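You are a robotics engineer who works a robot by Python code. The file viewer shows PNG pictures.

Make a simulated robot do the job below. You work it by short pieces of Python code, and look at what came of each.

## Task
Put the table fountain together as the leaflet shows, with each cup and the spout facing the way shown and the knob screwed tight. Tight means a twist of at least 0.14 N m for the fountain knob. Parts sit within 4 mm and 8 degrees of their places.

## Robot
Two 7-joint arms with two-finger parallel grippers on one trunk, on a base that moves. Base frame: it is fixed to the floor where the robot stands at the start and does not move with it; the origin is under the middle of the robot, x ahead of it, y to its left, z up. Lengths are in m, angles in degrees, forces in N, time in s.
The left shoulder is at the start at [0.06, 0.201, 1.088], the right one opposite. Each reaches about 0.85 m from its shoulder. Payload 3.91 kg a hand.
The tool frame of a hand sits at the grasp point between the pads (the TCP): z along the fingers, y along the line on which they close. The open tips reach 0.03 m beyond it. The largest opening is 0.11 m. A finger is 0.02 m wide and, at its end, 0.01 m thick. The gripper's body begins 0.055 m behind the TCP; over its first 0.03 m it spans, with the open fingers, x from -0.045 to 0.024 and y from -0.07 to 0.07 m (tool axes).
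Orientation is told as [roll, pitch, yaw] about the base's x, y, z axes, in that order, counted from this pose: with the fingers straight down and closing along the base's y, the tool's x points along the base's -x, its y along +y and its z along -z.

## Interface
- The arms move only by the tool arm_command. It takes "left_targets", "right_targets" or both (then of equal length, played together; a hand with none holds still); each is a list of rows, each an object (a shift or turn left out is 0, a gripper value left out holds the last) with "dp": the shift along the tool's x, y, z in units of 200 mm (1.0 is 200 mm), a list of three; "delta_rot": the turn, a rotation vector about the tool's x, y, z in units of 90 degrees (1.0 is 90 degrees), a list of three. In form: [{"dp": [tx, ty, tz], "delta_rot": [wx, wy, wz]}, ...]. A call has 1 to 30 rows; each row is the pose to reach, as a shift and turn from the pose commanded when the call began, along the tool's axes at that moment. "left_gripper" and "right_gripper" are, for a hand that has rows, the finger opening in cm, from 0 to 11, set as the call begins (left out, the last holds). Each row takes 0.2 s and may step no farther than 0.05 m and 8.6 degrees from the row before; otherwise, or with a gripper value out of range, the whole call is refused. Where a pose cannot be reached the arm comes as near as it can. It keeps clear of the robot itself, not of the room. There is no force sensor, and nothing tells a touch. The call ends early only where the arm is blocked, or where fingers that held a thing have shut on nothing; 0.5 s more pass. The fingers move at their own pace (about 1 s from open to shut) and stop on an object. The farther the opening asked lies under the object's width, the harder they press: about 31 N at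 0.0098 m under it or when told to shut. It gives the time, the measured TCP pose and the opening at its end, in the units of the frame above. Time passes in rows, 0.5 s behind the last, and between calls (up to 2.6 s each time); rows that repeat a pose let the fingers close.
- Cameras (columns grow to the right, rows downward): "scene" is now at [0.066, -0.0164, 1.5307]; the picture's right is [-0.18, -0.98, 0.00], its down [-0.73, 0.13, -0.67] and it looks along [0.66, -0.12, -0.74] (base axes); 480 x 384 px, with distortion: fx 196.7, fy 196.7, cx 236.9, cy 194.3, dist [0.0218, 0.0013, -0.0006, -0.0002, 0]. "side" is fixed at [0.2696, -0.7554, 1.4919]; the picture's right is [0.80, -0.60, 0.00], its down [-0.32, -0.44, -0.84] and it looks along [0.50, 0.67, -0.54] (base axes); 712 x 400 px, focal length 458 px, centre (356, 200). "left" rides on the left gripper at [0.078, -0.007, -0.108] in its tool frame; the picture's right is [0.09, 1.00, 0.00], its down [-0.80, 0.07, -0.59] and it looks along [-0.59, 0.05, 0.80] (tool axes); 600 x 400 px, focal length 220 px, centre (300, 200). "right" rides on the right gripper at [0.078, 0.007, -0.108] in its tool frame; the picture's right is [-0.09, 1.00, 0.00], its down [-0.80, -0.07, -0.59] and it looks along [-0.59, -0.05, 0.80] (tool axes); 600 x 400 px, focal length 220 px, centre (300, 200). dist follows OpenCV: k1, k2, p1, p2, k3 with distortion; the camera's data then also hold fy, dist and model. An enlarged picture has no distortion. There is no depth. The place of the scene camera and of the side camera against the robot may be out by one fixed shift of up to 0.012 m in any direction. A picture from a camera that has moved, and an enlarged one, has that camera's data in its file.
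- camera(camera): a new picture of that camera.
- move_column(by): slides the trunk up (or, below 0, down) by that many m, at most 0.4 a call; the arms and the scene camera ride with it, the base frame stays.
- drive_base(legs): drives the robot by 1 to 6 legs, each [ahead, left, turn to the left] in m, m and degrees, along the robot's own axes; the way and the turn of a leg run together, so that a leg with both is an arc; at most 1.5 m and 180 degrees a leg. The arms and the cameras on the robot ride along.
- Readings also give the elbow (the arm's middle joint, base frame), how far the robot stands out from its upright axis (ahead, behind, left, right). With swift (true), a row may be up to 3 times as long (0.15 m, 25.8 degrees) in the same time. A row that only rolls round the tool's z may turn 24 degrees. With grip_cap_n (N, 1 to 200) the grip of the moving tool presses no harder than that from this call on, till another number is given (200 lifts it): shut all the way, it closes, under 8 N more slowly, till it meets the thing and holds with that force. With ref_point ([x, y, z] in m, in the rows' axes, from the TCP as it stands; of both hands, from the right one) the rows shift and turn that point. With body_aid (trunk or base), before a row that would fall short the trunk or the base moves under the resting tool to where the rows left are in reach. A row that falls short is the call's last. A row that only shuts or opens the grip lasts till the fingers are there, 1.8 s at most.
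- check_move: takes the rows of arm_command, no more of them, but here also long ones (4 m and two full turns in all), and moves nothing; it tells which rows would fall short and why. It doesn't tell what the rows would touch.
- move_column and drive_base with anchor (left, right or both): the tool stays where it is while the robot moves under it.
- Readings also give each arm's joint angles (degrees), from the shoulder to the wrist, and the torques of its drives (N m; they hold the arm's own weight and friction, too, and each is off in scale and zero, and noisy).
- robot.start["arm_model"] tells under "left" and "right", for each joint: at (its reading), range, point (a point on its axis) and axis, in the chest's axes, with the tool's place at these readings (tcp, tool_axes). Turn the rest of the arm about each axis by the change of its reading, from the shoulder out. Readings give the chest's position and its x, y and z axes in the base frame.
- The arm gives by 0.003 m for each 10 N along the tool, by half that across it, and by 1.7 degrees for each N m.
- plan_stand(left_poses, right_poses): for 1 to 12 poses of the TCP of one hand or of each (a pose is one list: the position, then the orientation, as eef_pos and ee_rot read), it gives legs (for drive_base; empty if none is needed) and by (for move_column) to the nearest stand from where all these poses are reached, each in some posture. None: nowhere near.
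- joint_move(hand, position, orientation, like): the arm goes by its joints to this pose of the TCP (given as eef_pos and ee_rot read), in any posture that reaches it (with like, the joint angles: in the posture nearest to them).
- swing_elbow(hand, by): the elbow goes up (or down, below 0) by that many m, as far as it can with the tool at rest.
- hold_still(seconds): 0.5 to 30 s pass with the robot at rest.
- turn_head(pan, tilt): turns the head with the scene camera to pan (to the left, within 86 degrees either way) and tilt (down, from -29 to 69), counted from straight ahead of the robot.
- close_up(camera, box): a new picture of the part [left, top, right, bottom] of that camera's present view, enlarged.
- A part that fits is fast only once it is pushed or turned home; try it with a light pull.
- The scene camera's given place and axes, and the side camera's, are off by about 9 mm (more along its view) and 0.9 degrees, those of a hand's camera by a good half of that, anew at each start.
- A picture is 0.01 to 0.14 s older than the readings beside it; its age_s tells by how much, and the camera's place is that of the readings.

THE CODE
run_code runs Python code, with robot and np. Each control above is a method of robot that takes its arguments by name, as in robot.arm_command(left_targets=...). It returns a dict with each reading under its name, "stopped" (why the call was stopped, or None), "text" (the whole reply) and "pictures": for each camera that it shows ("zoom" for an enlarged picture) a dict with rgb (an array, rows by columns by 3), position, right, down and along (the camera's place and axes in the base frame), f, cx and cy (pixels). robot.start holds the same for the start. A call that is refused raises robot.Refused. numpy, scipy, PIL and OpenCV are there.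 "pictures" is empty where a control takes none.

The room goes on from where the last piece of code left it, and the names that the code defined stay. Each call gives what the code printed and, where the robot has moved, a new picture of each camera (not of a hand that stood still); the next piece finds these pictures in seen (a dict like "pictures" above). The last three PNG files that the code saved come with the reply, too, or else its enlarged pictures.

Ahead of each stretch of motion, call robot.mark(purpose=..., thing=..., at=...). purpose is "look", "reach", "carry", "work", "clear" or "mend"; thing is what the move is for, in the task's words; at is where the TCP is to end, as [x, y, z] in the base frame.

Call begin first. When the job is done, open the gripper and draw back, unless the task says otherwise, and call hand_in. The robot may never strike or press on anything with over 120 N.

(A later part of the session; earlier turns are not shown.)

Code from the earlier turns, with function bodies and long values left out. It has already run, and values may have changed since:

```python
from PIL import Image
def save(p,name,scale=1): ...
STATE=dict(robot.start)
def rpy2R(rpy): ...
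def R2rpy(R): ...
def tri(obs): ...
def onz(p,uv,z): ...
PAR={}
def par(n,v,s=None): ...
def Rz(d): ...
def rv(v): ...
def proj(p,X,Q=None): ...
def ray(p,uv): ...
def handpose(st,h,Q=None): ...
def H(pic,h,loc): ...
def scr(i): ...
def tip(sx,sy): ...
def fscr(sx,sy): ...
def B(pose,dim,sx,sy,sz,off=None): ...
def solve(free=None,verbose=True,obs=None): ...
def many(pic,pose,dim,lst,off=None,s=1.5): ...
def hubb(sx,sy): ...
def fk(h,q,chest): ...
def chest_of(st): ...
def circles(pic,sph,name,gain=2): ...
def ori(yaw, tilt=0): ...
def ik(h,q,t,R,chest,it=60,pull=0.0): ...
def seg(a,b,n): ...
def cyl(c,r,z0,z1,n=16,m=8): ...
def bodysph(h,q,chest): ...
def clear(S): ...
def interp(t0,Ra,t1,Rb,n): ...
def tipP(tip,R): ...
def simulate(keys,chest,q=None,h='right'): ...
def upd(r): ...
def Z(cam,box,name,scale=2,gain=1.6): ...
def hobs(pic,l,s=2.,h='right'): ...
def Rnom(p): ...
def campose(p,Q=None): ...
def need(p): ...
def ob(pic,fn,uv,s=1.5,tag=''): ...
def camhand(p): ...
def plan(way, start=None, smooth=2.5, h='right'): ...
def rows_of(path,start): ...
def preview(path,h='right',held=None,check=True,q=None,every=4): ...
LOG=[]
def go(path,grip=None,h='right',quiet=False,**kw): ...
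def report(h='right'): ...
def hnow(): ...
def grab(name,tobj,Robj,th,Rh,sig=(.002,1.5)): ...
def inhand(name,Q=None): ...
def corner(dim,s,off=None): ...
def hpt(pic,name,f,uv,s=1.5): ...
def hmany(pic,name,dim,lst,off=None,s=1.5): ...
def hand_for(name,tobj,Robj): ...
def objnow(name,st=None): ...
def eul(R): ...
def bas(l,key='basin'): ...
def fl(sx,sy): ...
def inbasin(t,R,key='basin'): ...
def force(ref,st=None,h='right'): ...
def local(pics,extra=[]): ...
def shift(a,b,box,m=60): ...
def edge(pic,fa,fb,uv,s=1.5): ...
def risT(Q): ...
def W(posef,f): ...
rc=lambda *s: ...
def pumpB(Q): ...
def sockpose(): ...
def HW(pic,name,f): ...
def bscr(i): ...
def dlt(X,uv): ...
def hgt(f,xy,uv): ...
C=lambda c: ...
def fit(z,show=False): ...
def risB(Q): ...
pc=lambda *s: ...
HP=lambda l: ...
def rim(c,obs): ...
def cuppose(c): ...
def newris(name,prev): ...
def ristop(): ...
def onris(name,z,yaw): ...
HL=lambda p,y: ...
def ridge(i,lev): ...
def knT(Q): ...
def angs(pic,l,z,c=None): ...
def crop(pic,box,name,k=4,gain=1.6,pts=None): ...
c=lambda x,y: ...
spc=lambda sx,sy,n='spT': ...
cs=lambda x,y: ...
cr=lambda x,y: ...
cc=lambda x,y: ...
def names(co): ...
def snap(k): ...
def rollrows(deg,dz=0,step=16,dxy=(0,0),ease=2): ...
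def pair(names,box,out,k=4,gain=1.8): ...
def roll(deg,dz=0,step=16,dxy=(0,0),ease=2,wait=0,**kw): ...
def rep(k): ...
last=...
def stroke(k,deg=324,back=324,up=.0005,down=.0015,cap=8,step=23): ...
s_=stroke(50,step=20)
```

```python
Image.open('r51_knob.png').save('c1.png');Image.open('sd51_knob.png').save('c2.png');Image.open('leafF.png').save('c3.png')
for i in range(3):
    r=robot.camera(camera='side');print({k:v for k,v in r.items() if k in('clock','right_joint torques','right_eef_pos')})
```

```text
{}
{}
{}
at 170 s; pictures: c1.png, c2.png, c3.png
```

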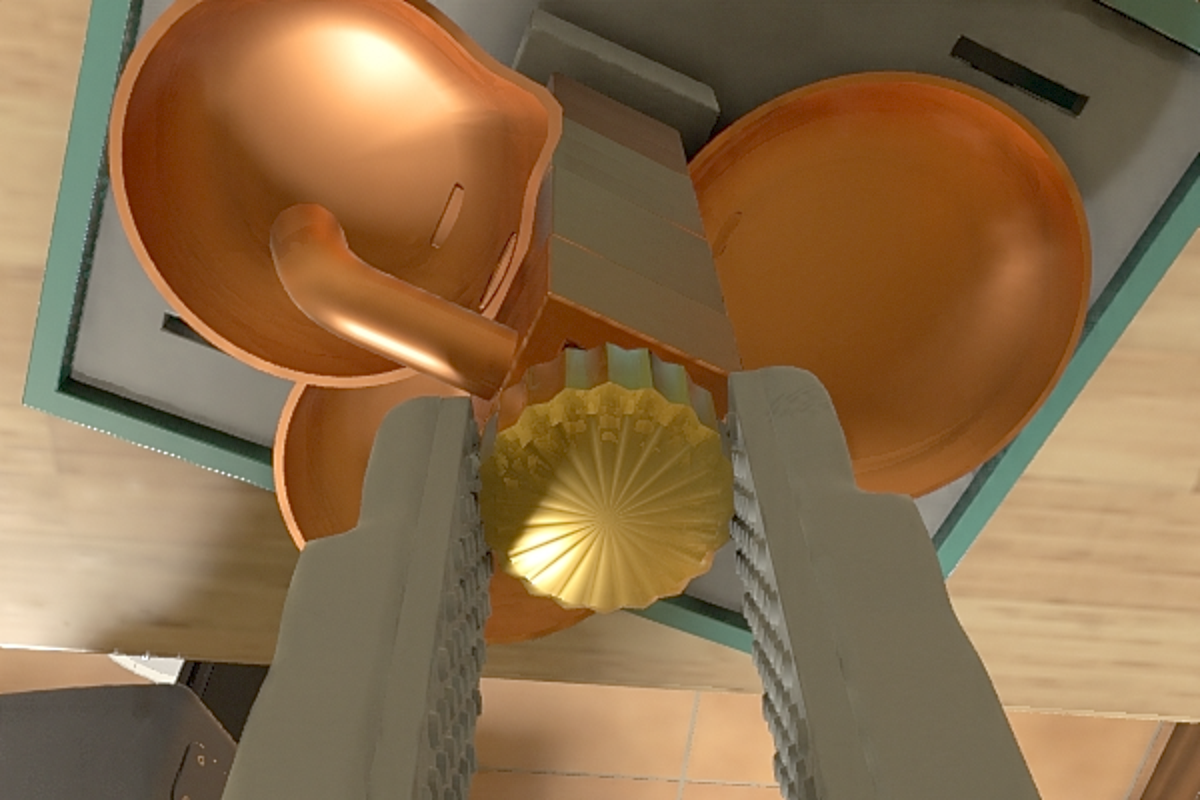

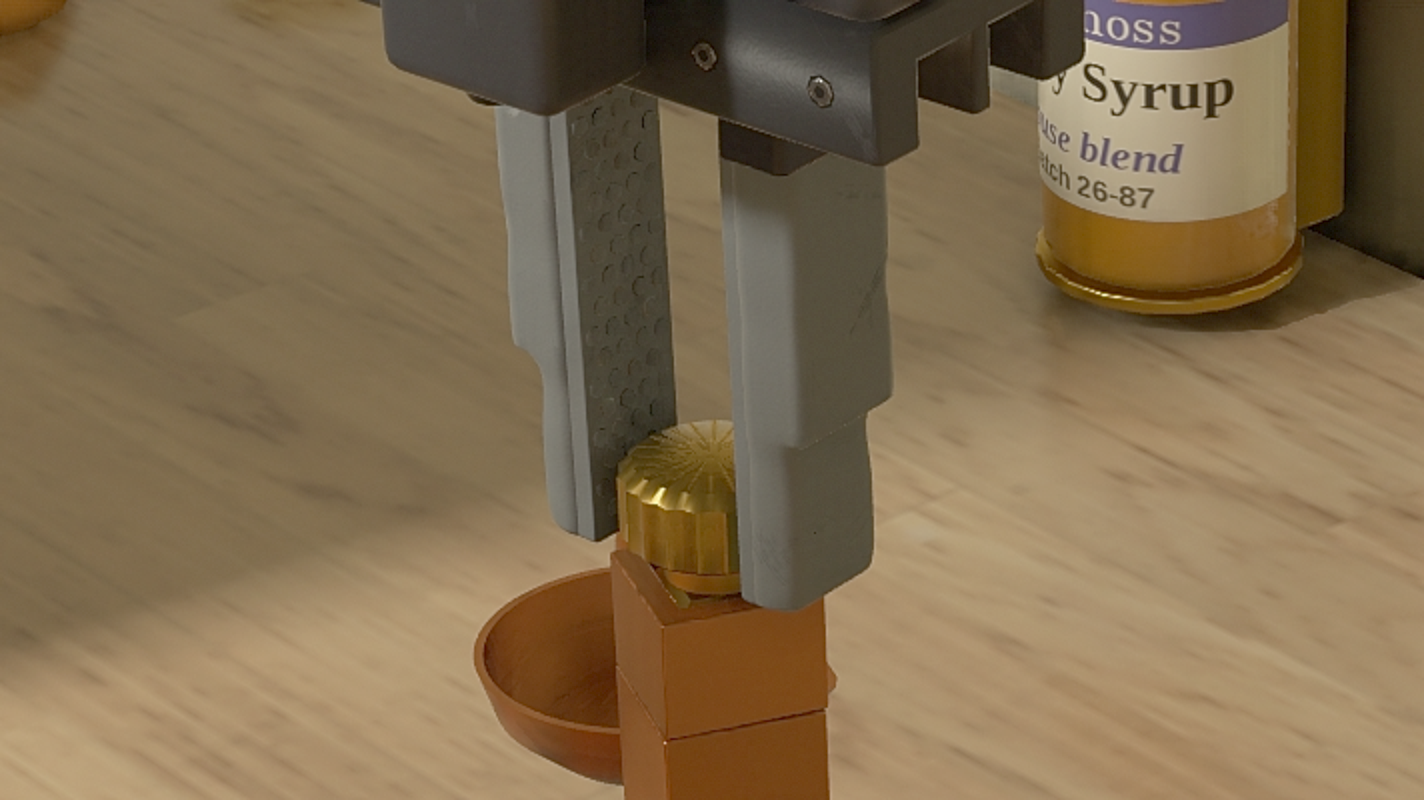

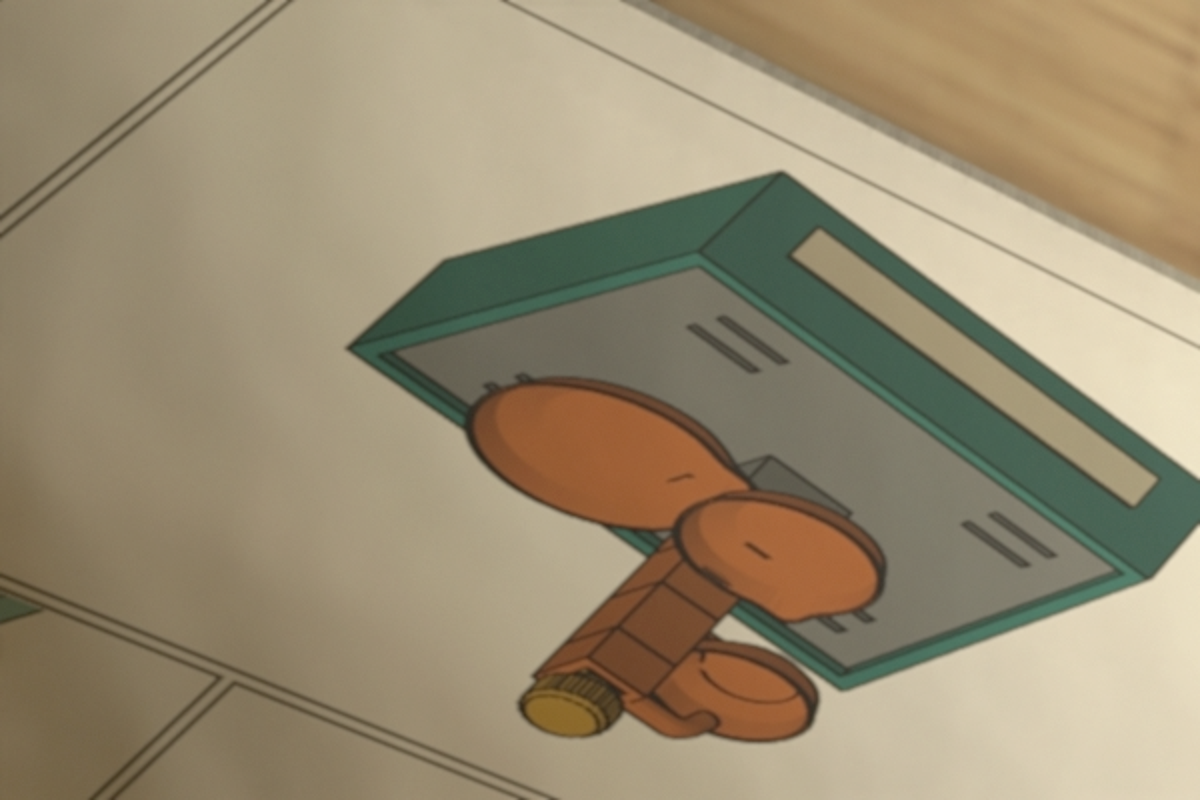

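```python
Z('side',[240,150,400,310],'sd51_all')
par('spT2',PAR['spT'],[.003,.003,.0002,6])
par('kn51',[.650,-.126,1.096,0],[.003,.003,.003,30])
k51=lambda Q:(Q['kn51'][:3],Rz(Q['kn51'][3]))
cs2=lambda x,y:(590+(x-840)/4,390+y/4); cr2=lambda x,y:(470+(x-840)/3,270+y/3)
ob('sd51_knob',spc(-1,-1,'spT2'),cs2(1132,945),1);ob('sd51_knob',spc(-1,1,'spT2'),cs2(922,657),1)
ob('r51_knob',spc(1,1,'spT2'),cr2(1074,64),1);ob('r51_knob',spc(1,-1,'spT2'),(738,379),3)
ob('sc51_knob',spc(-1,-1,'spT2'),(530,504),1)
hobs('sd51_knob',[(bscr(1),(703.5,56)),(bscr(2),(820,91))],1)
hobs('sc51_knob',[(bscr(-2),(391,283)),(bscr(-1),(464.5,251)),(bscr(2),(707.5,145.5))],1)
top=lambda Q:np.array([0,0,.0185])
ob('sd51_knob',W(k51,top),cs2(1328,258),1.5);ob('r51_knob',W(k51,top),cr2(1255,748),1.5);ob('sc51_knob',W(k51,top),(479,414),1.5)
local(['sd51_knob','sc51_knob','r51_knob'],['spT2','kn51'])
t,R=k51(PAR)
for n in ['sd51_knob','r51_knob']:
    print(np.c_[np.arange(20),proj(n,np.array([t+R@ridge(i,1)(PAR) for i in range(20)])),proj(n,np.array([t+R@ridge(i,2)(PAR) for i in range(20)]))].round().astype(int).tolist())
hnow()
print(PAR['basin'],PAR['basin_d'])
```

```text
spT2 [  0.6502  -0.126    1.0952 -14.276 ] +- [0.0002 0.0003 0.0002 0.3651]
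kn51 [ 0.65   -0.1265  1.0975  0.    ] +- [ 0.0002  0.0004  0.0003 30.    ]
rms 0.8063386331677971
[[0, 792, 442, 795, 501], [1, 772, 432, 775, 491], [2, 746, 426, 749, 485], [3, 718, 425, 721, 483], [4, 688, 427, 691, 486], [5, 661, 433, 664, 492], [6, 639, 443, 642, 502], [7, 623, 455, 627, 514], [8, 617, 469, 620, 528], [9, 619, 482, 623, 542], [10, 631, 495, 635, 555], [11, 651, 505, 655, 564], [12, 677, 511, 681, 571], [13, 707, 513, 710, 573], [14, 737, 510, 740, 570], [15, 765, 504, 768, 564], [16, 787, 494, 790, 553], [17, 802, 481, 805, 541], [18, 808, 467, 810, 527], [19, 805, 454, 807, 513]]
[[0, 636, 388, 632, 348], [1, 592, 387, 591, 346], [2, 550, 398, 551, 357], [3, 515, 420, 518, 379], [4, 490, 451, 494, 408], [5, 477, 486, 482, 442], [6, 478, 522, 483, 476], [7, 491, 555, 495, 508], [8, 514, 582, 517, 535], [9, 546, 602, 547, 554], [10, 583, 613, 582, 565], [11, 621, 614, 619, 566], [12, 659, 605, 655, 557], [13, 693, 587, 686, 539], [14, 719, 560, 711, 514], [15, 735, 528, 726, 483], [16, 740, 493, 730, 448], [17, 731, 457, 722, 414], [18, 710, 426, 702, 384], [19, 677, 402, 671, 361]]
true hand [ 0.6489 -0.1267  1.131 ] [   0.0493    0.2219 -164.    ] minus cmd mm [-2.4  1.1  1.1] [ 0.01 -0.23 -0.  ]
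[  0.6301  -0.1362 -11.851 ] [0.0846 0.1097 0.0604]
at 170 s; pictures: sd51_all.png
```

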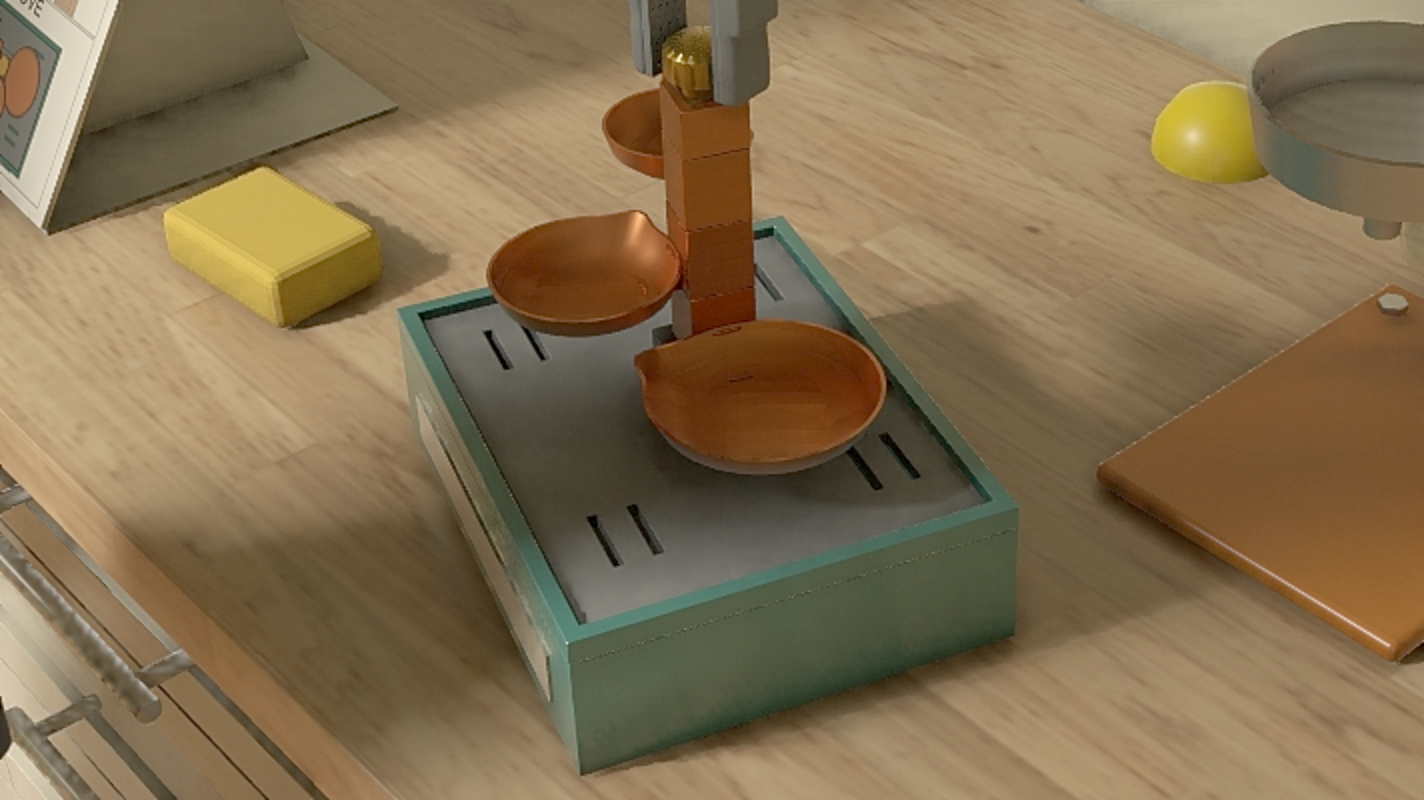

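```python
crop('leafF',(490,520,760,760),'c1',4,gain=1.6)
Z('scene',[0,270,90,342],'lf9',gain=1.3)
Z('scene',[0,195,140,307],'lf8',gain=1.3)
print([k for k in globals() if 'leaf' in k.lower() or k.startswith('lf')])
```

```text
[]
at 170 s; pictures: c1.png, lf9.png, lf8.png
```

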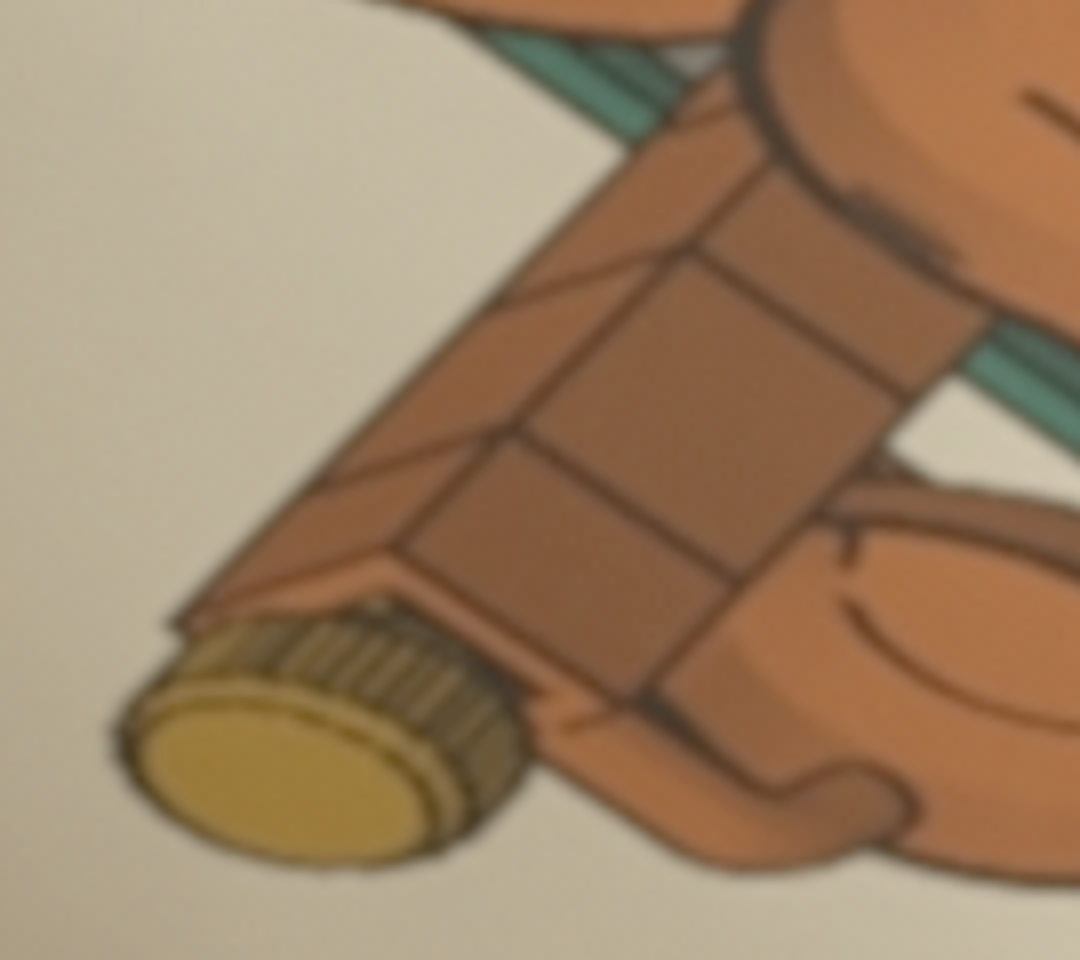

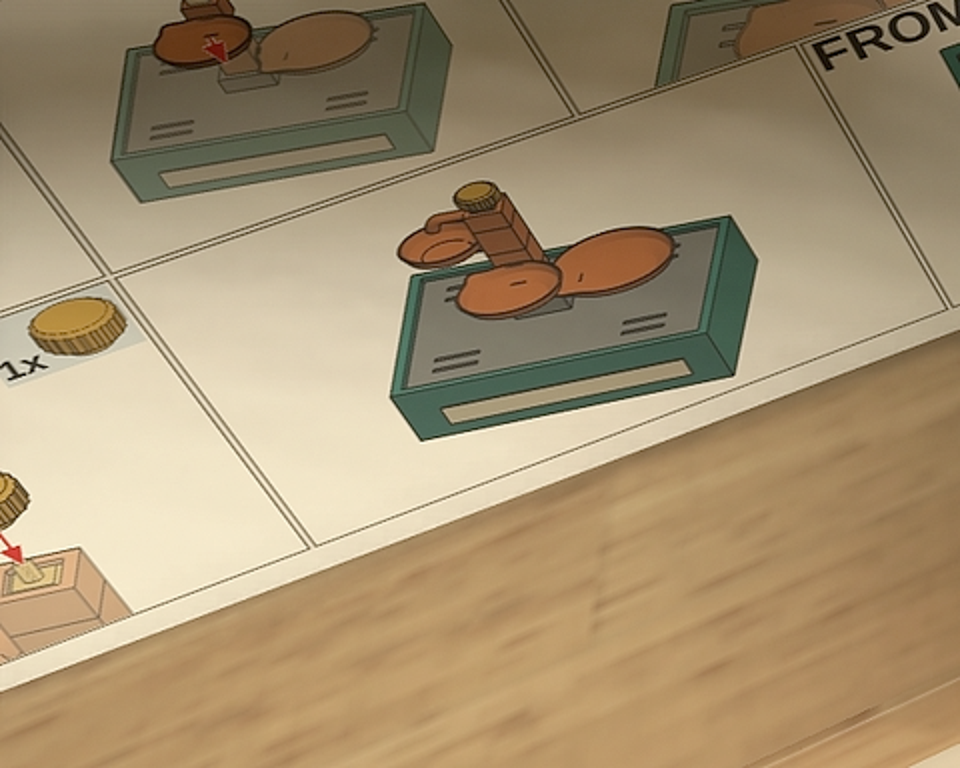

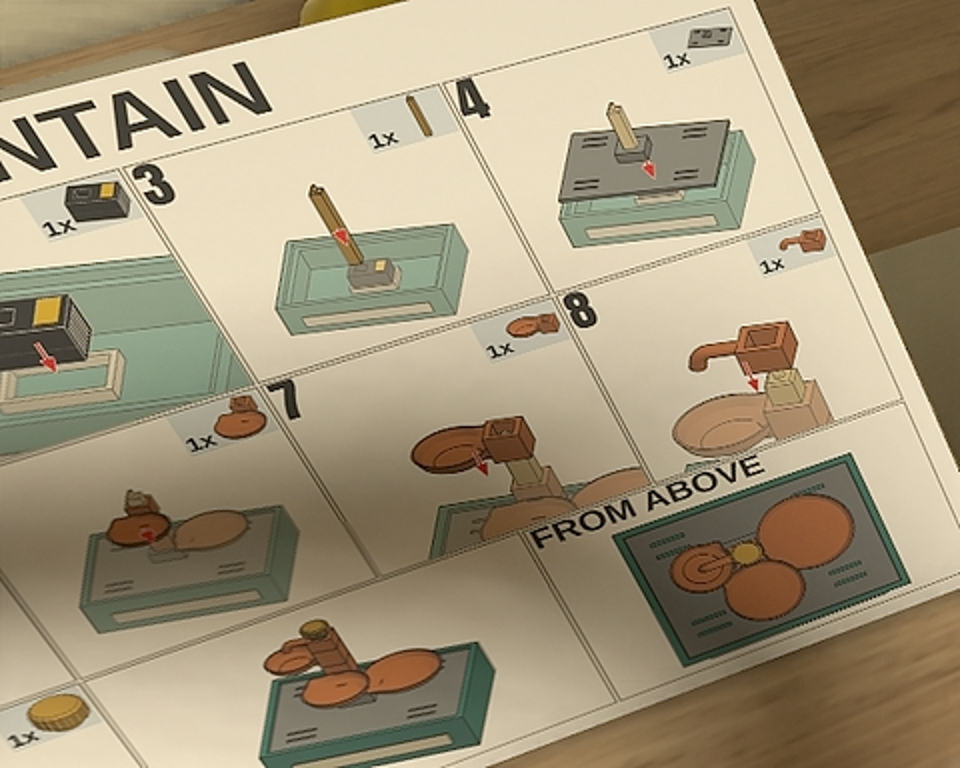

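```python
def phase(pic,ref='r51_knob'):
    s_=shift(ref,pic,(500,340,720,612),25)
    return s_
r=roll(3,0,step=1,ease=0,wait=1,right_gripper=0,grip_cap_n=13)
snap(52)
if STATE['right_joint torques'][6]<.26:
    r=roll(3,0,step=1,ease=0)
    snap(53);k=53
else: k=52
rep(k)
pair(['sd51_knob','sd%d_knob'%k],(590,390,800,650),'c1',4)
pair(['r51_knob','r%d_knob'%k],(470,270,750,630),'c2',3)
```

```text
t 171.5 pos [0.6498, -0.1269, 1.1309] [0.0, 0.0, -166.6] err mm [-1.4  0.9  0.9] deg [0.  0.  0.4] gap 0.0269
  q [44.0, -6.1, 5.6, 97.9, -15.4, 75.9, 166.2] tq [-1.13, -8.0, 1.37, -5.62, -0.16, -0.08, 0.03] elbow [0.3478, -0.1275, 1.4146] chest z 1.0881
  rows 4 dt 1.0 F [0.2 0.5 0. ] room [0.0, -340.0]
t 172.7 pos [0.6503, -0.1268, 1.1309] [0.0, 0.0, -169.9] err mm [-0.9  1.   0.9] deg [0.  0.  0.1] gap 0.0265
  q [44.2, -6.0, 5.8, 97.9, -15.4, 75.8, 169.5] tq [-1.01, -8.42, 1.18, -5.42, -0.14, -0.09, 0.1] elbow [0.3453, -0.1248, 1.411] chest z 1.0881
  rows 3 dt 1.2 F [0.3 0.6 0.1] room [0.0, -340.0]
spout [-2.08 -3.98  0.88] [-5.88 -1.29  0.72] basin [-0.36  1.07  0.93]
at 173 s; pictures: scene, right, side, sc53_knob.png, c1.png, c2.png
```

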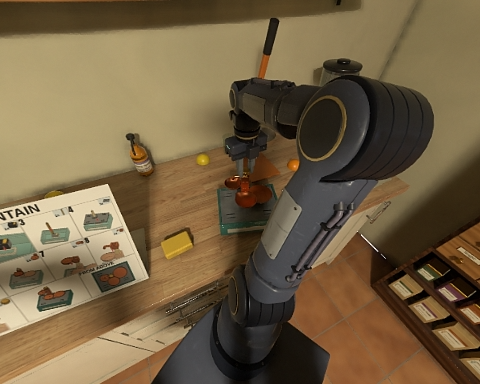

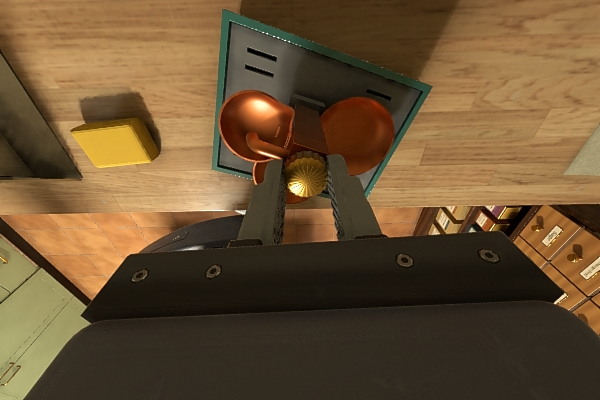

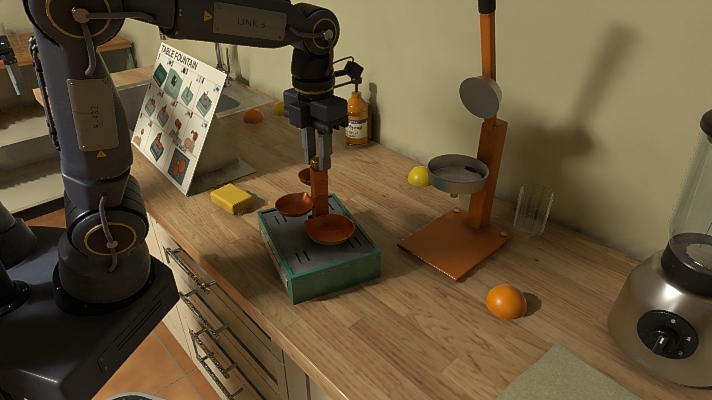

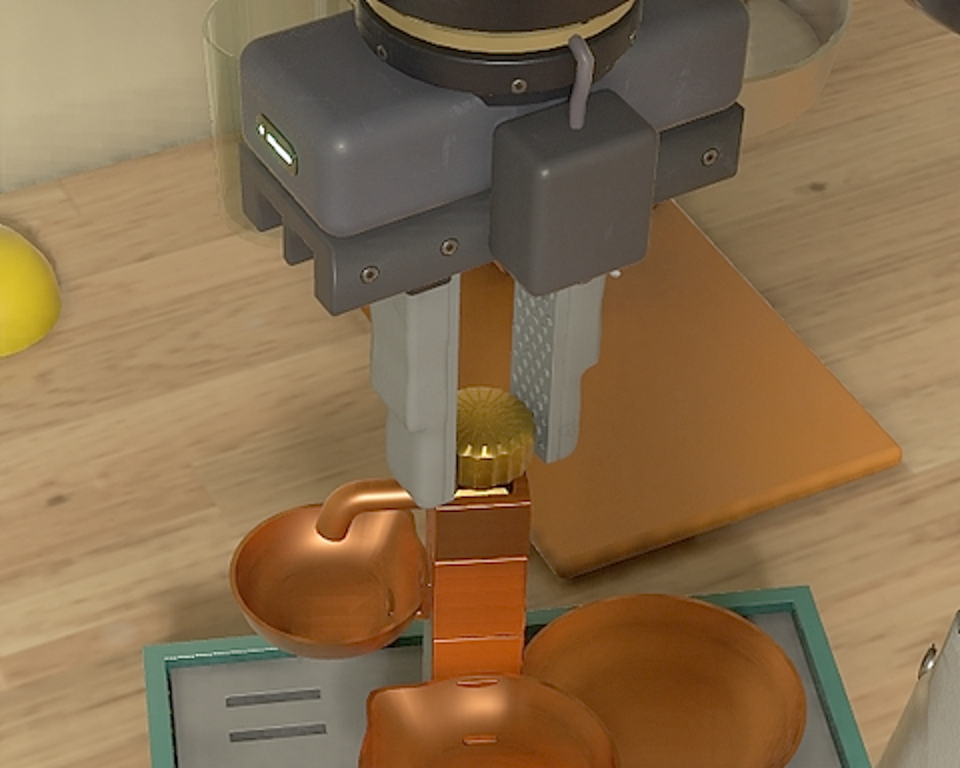

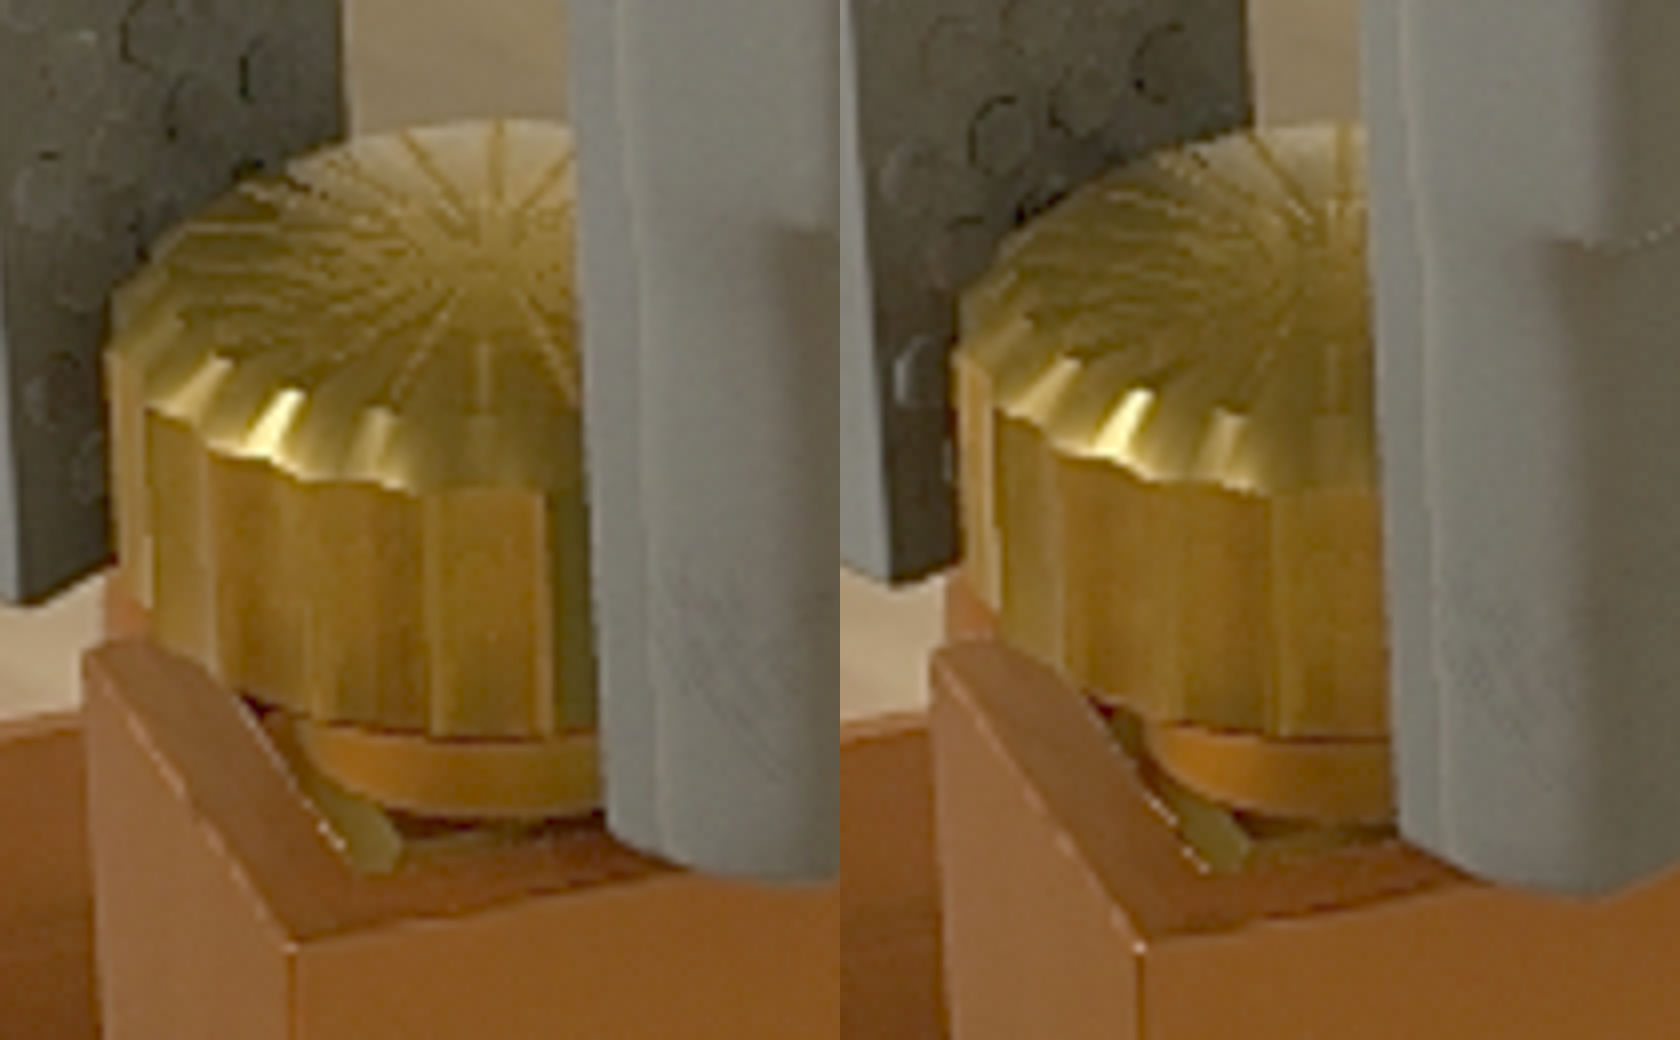

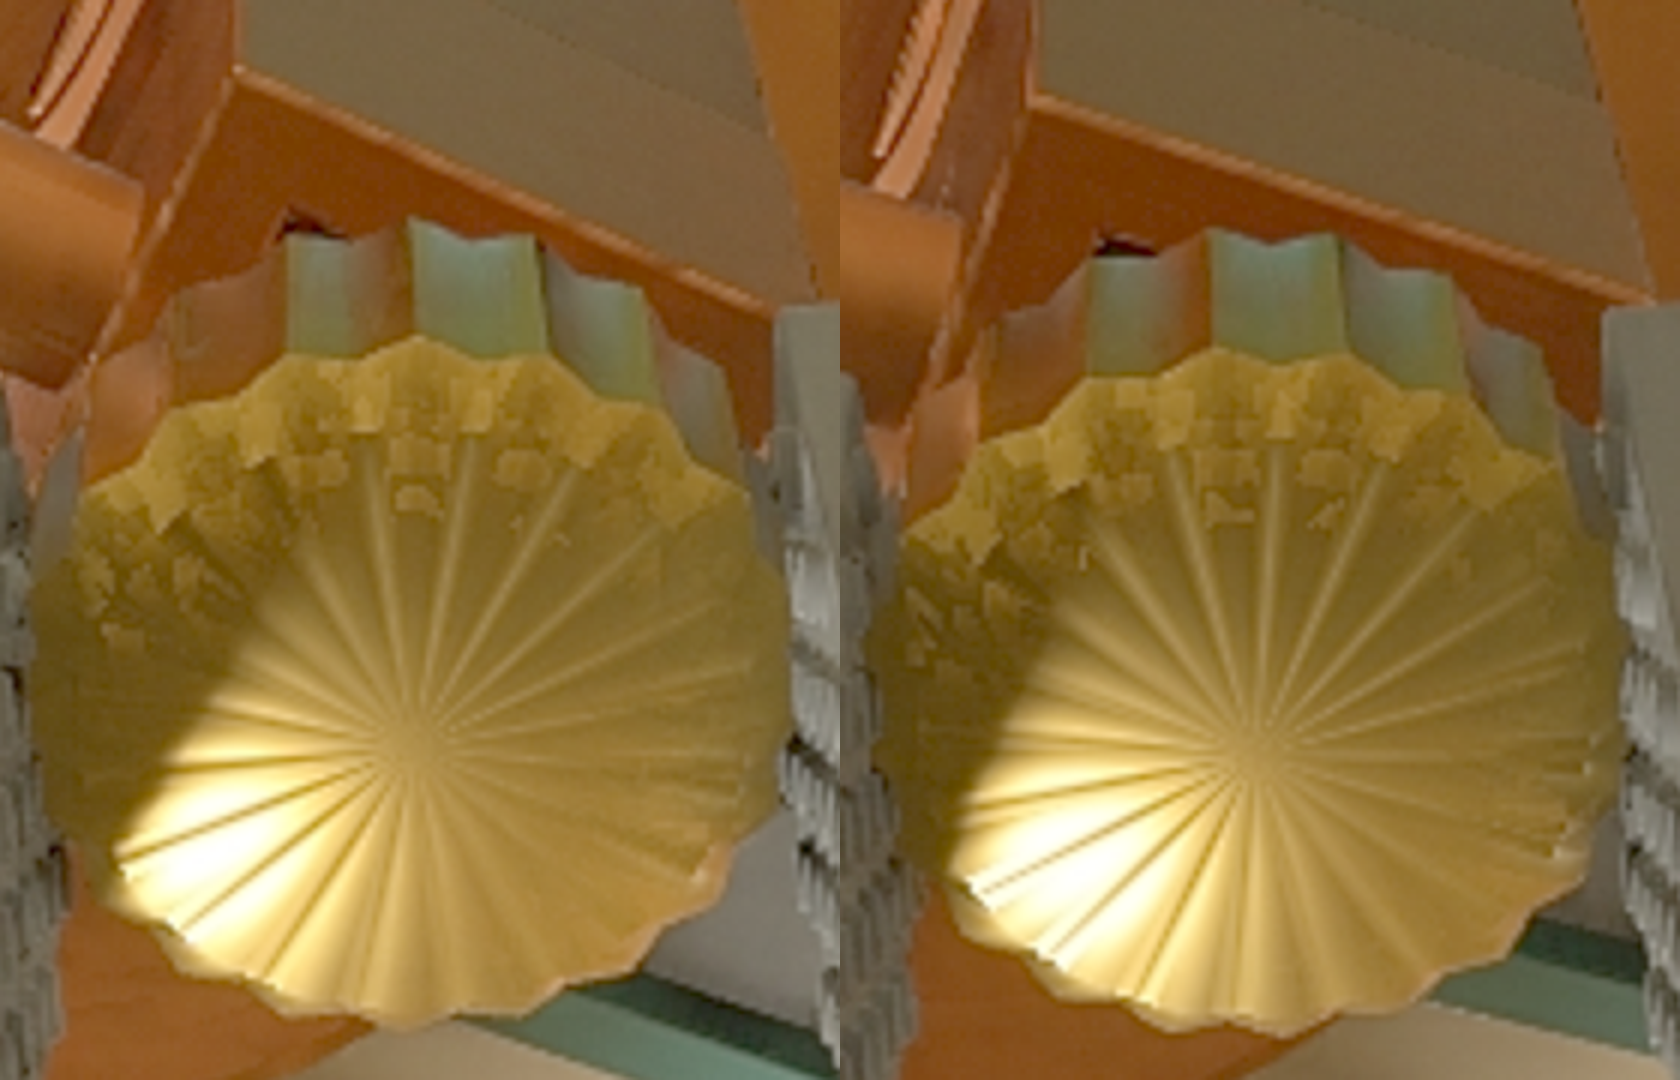

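```python
prev=None;T=[]
for c_,s_ in LOG:
    q7=s_['right_joint angles'][6]
    T.append((s_['clock'],q7,s_['right_joint torques'][6],s_['left_joint torques'][6],s_['right_finger_gap'],s_['right_ee_rot'][1]))
T=np.array(T);print(T.tolist())
print(T[:-11,2].mean(),T[:-11,2].std(),T[:,3].mean(),T[:,3].std())
for n in ['r40_knob','r43_knob','r45_knob','r47_knob','r49_knob','r51_knob','r52_knob','r53_knob']:
    print(n,shift('r40_knob',n,(400,420,475,780),10),shift('r40_knob',n,(735,400,810,780),10))
pair(['r40_knob','r49_knob','r51_knob','r53_knob'],(700,350,800,620),'c1',4)
```

```text
[[6.7, 54.2, -0.01, 0.0, 0.0556, -0.1], [7.9, 59.2, 0.06, -0.01, 0.0556, 0.1], [9.2, 59.0, -0.01, 0.0, 0.0354, 0.1], [12.9, -80.6, 0.06, 0.0, 0.0354, 0.2], [14.3, -81.8, 0.08, 0.0, 0.0354, 0.1], [14.9, -81.8, 0.09, -0.01, 0.0354, 0.1], [16.0, -81.4, 0.05, 0.0, 0.0354, 0.3], [16.6, -81.7, -0.03, 0.01, 0.0354, 0.0], [17.3, -81.9, 0.04, 0.0, 0.0456, 0.2], [23.6, 18.5, 0.0, -0.01, 0.0456, 30.1], [24.8, 16.9, -0.02, 0.01, 0.0456, 30.2], [25.7, 16.6, 0.02, -0.02, 0.0153, 30.1], [31.1, 144.7, 0.02, -0.01, 0.0153, -59.6], [32.3, 146.7, 0.04, 0.01, 0.0153, -60.0], [33.5, 148.2, 0.06, 0.02, 0.0153, -60.6], [34.1, 148.5, 0.07, 0.02, 0.0154, -61.1], [35.0, 148.0, 0.03, 0.0, 0.0153, -60.4], [35.5, 148.4, -0.02, 0.01, 0.0153, -60.6], [36.7, 148.3, 0.03, 0.02, 0.0594, -60.4], [41.1, 116.1, 0.04, -0.01, 0.0594, 25.5], [42.6, 114.2, -0.03, -0.01, 0.0594, 26.4], [43.5, 114.2, 0.02, 0.01, 0.0379, 26.2], [47.5, 87.1, 0.03, 0.0, 0.0379, 26.6], [53.0, -55.0, -0.01, -0.01, 0.0379, 26.1], [55.7, -42.3, 0.01, 0.02, 0.0379, 26.4], [57.3, -40.1, -0.06, -0.01, 0.0379, 26.5], [58.0, -39.9, 0.05, 0.0, 0.0497, 26.5], [62.0, 31.4, 0.06, 0.01, 0.0437, -40.3], [63.4, 33.8, 0.04, 0.01, 0.0437, -39.7], [64.6, 33.4, 0.02, 0.0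, 0.0256, -39.6], [70.3, 131.0, 0.02, 0.0, 0.0256, -39.8], [73.1, 143.2, 0.03, 0.02, 0.0256, -39.6], [73.5, 143.5, 0.06, -0.01, 0.0256, -39.8], [74.4, 143.8, -0.02, 0.0, 0.0443, -40.0], [79.4, -11.7, 0.05, 0.01, 0.0443, -0.3], [80.6, -10.5, 0.05, 0.02, 0.0443, 0.3], [82.0, -10.5, 0.07, 0.01, 0.0252, 0.4], [85.7, 10.7, 0.05, 0.0, 0.0252, 0.4], [88.3, 12.2, 0.0, 0.02, 0.0252, 0.3], [89.2, 12.2, 0.04, 0.01, 0.0442, 0.4], [92.5, 59.1, 0.04, 0.03, 0.0442, 0.1], [93.7, 61.7, 0.04, 0.01, 0.0442, 0.2], [94.7, 62.1, 0.0, 0.01, 0.025, -0.2], [98.6, -80.1, 0.06, 0.0, 0.025, -0.3], [100.6, -79.6, 0.05, 0.01, 0.025, -0.4], [101.4, -79.8, 0.03, 0.01, 0.0438, -0.4], [104.8, -47.1, 0.06, 0.01, 0.0438, 0.3], [106.2, -45.9, 0.07, -0.01, 0.0438, -0.2], [107.1, -45.8, 0.01, 0.01, 0.0252, -0.2], [113.0, 103.5, 0.01, 0.0, 0.0252, -0.1], [114.6, 102.7, 0.07, 0.0, 0.0252, -0.2], [115.5, 102.9, -0.01, -0.01, 0.0442, -0.3], [120.4, -108.8, 0.03, 0.02, 0.0442, -0.1], [121.6, -110.3, 0.04, 0.0, 0.0442, -0.1], [122.5, -110.0, 0.06, 0.01, 0.0265, 0.0], [127.0, -158.2, 0.0, 0.0, 0.0265, 0.3], [128.5, -158.6, -0.02, 0.02, 0.0265, 0.3], [129.4, -158.7, -0.01, 0.02, 0.0265, 0.3], [134.2, 157.4, 0.08, 0.0, 0.0265, -0.2], [138.3, -158.5, 0.07, 0.0, 0.0408, 0.1], [143.0, 163.6, 0.08, -0.01, 0.0274, 0.1], [147.2, -158.5, 0.07, -0.01, 0.038, -0.2], [151.8, 162.8, 0.04, 0.0, 0.0272, 0.1], [156.1, -158.5, 0.07, 0.01, 0.0384, -0.1], [161.0, 163.1, 0.05, 0.0, 0.0268, 0.0], [165.3, -158.6, 0.01, -0.01, 0.0378, 0.1], [170.5, 163.7, 0.06, 0.0, 0.0275, 0.2], [171.5, 166.2, 0.03, 0.01, 0.0269, 0.0], [172.7, 169.5, 0.1, -0.01, 0.0265, 0.0]]
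0.02775862068965517 0.03248570526205896 0.0036231884057971015 0.010628238908579191
r40_knob [-0. -0.  1.] [-0.01  0.    1.  ]
r43_knob [0.47 1.23 0.74] [ -7.02 -10.    -0.54]
r45_knob [-1.85  1.07  0.75] [-10.    10.    -0.58]
r47_knob [-2.15  1.3   0.75] [-10.    10.    -0.58]
r49_knob [-0.95  1.37  0.73] [-10.   10.   -0.6]
r51_knob [-4.28  1.29  0.72] [-10.    10.    -0.56]
r52_knob [-0.46  1.36  0.74] [-10.    10.    -0.61]
r53_knob [0.92 1.07 0.75] [ 10.   -10.    -0.57]
at 173 s; pictures: c1.png
```

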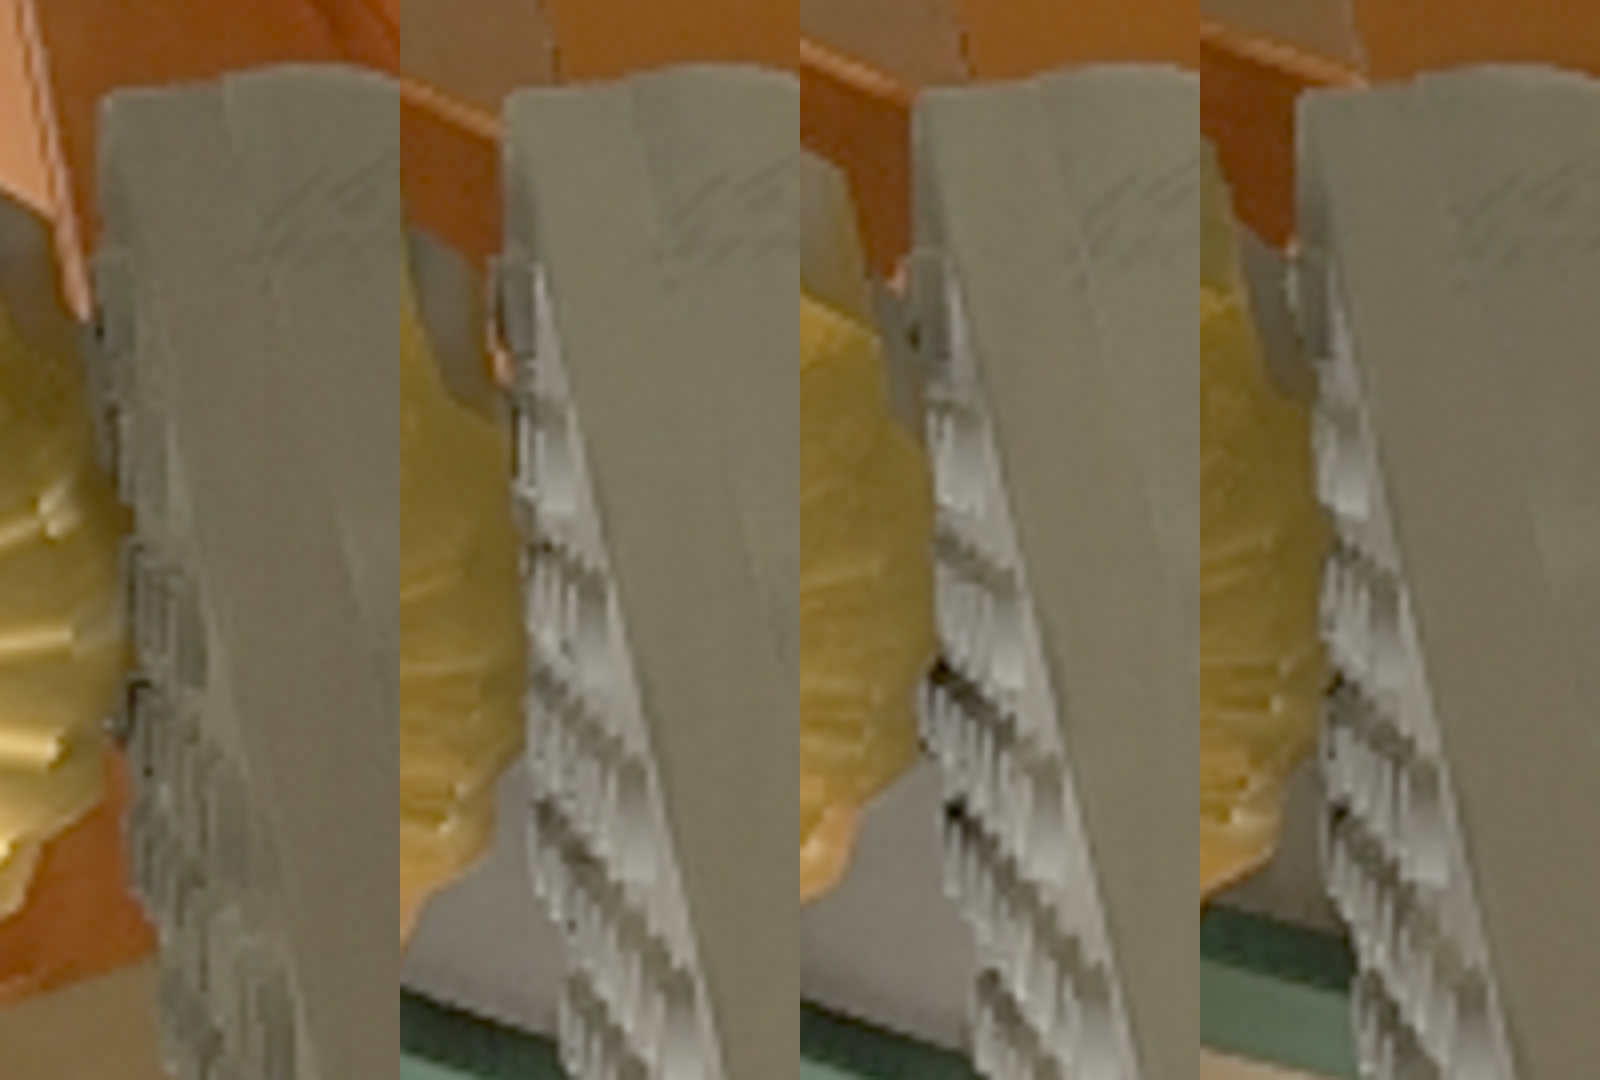

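```python
chk=robot.check_move(right_targets=rollrows(2,0,1,ease=0)[0])['text'];print(chk)
print(robot.check_move(right_targets=rollrows(8,0,1,ease=0)[0])['text'])
if 'every row is in reach' in chk:
    r=roll(2,0,step=.7,ease=0)
    snap(54);rep(54)
    pair(['sd53_knob','sd54_knob'],(590,390,800,650),'c1',4)
    pair(['r53_knob','r54_knob'],(470,270,750,630),'c2',3)
```

```text
every row is in reach
every row is in reach
t 173.7 pos [0.6494, -0.128, 1.1302] [-0.1, 0.0, -171.7] err mm [-1.8 -0.2  0.2] deg [0.1  0.01 0.3 ] gap 0.0266
  q [44.2, -5.9, 5.8, 97.6, -15.4, 76.0, 171.1] tq [-1.16, -9.44, 1.49, -6.55, -0.39, -0.46, 0.21] elbow [0.349, -0.1268, 1.4107] chest z 1.0881
  rows 3 dt 1.0 F [-1.4  1.6 -2.5] room [0.0, -340.0]
spout [-1.06 -4.    0.87] [-5.54 -1.57  0.72] basin [-0.36  0.66  0.93]
at 174 s; pictures: scene, side, sc54_knob.png, c1.png, c2.png
```

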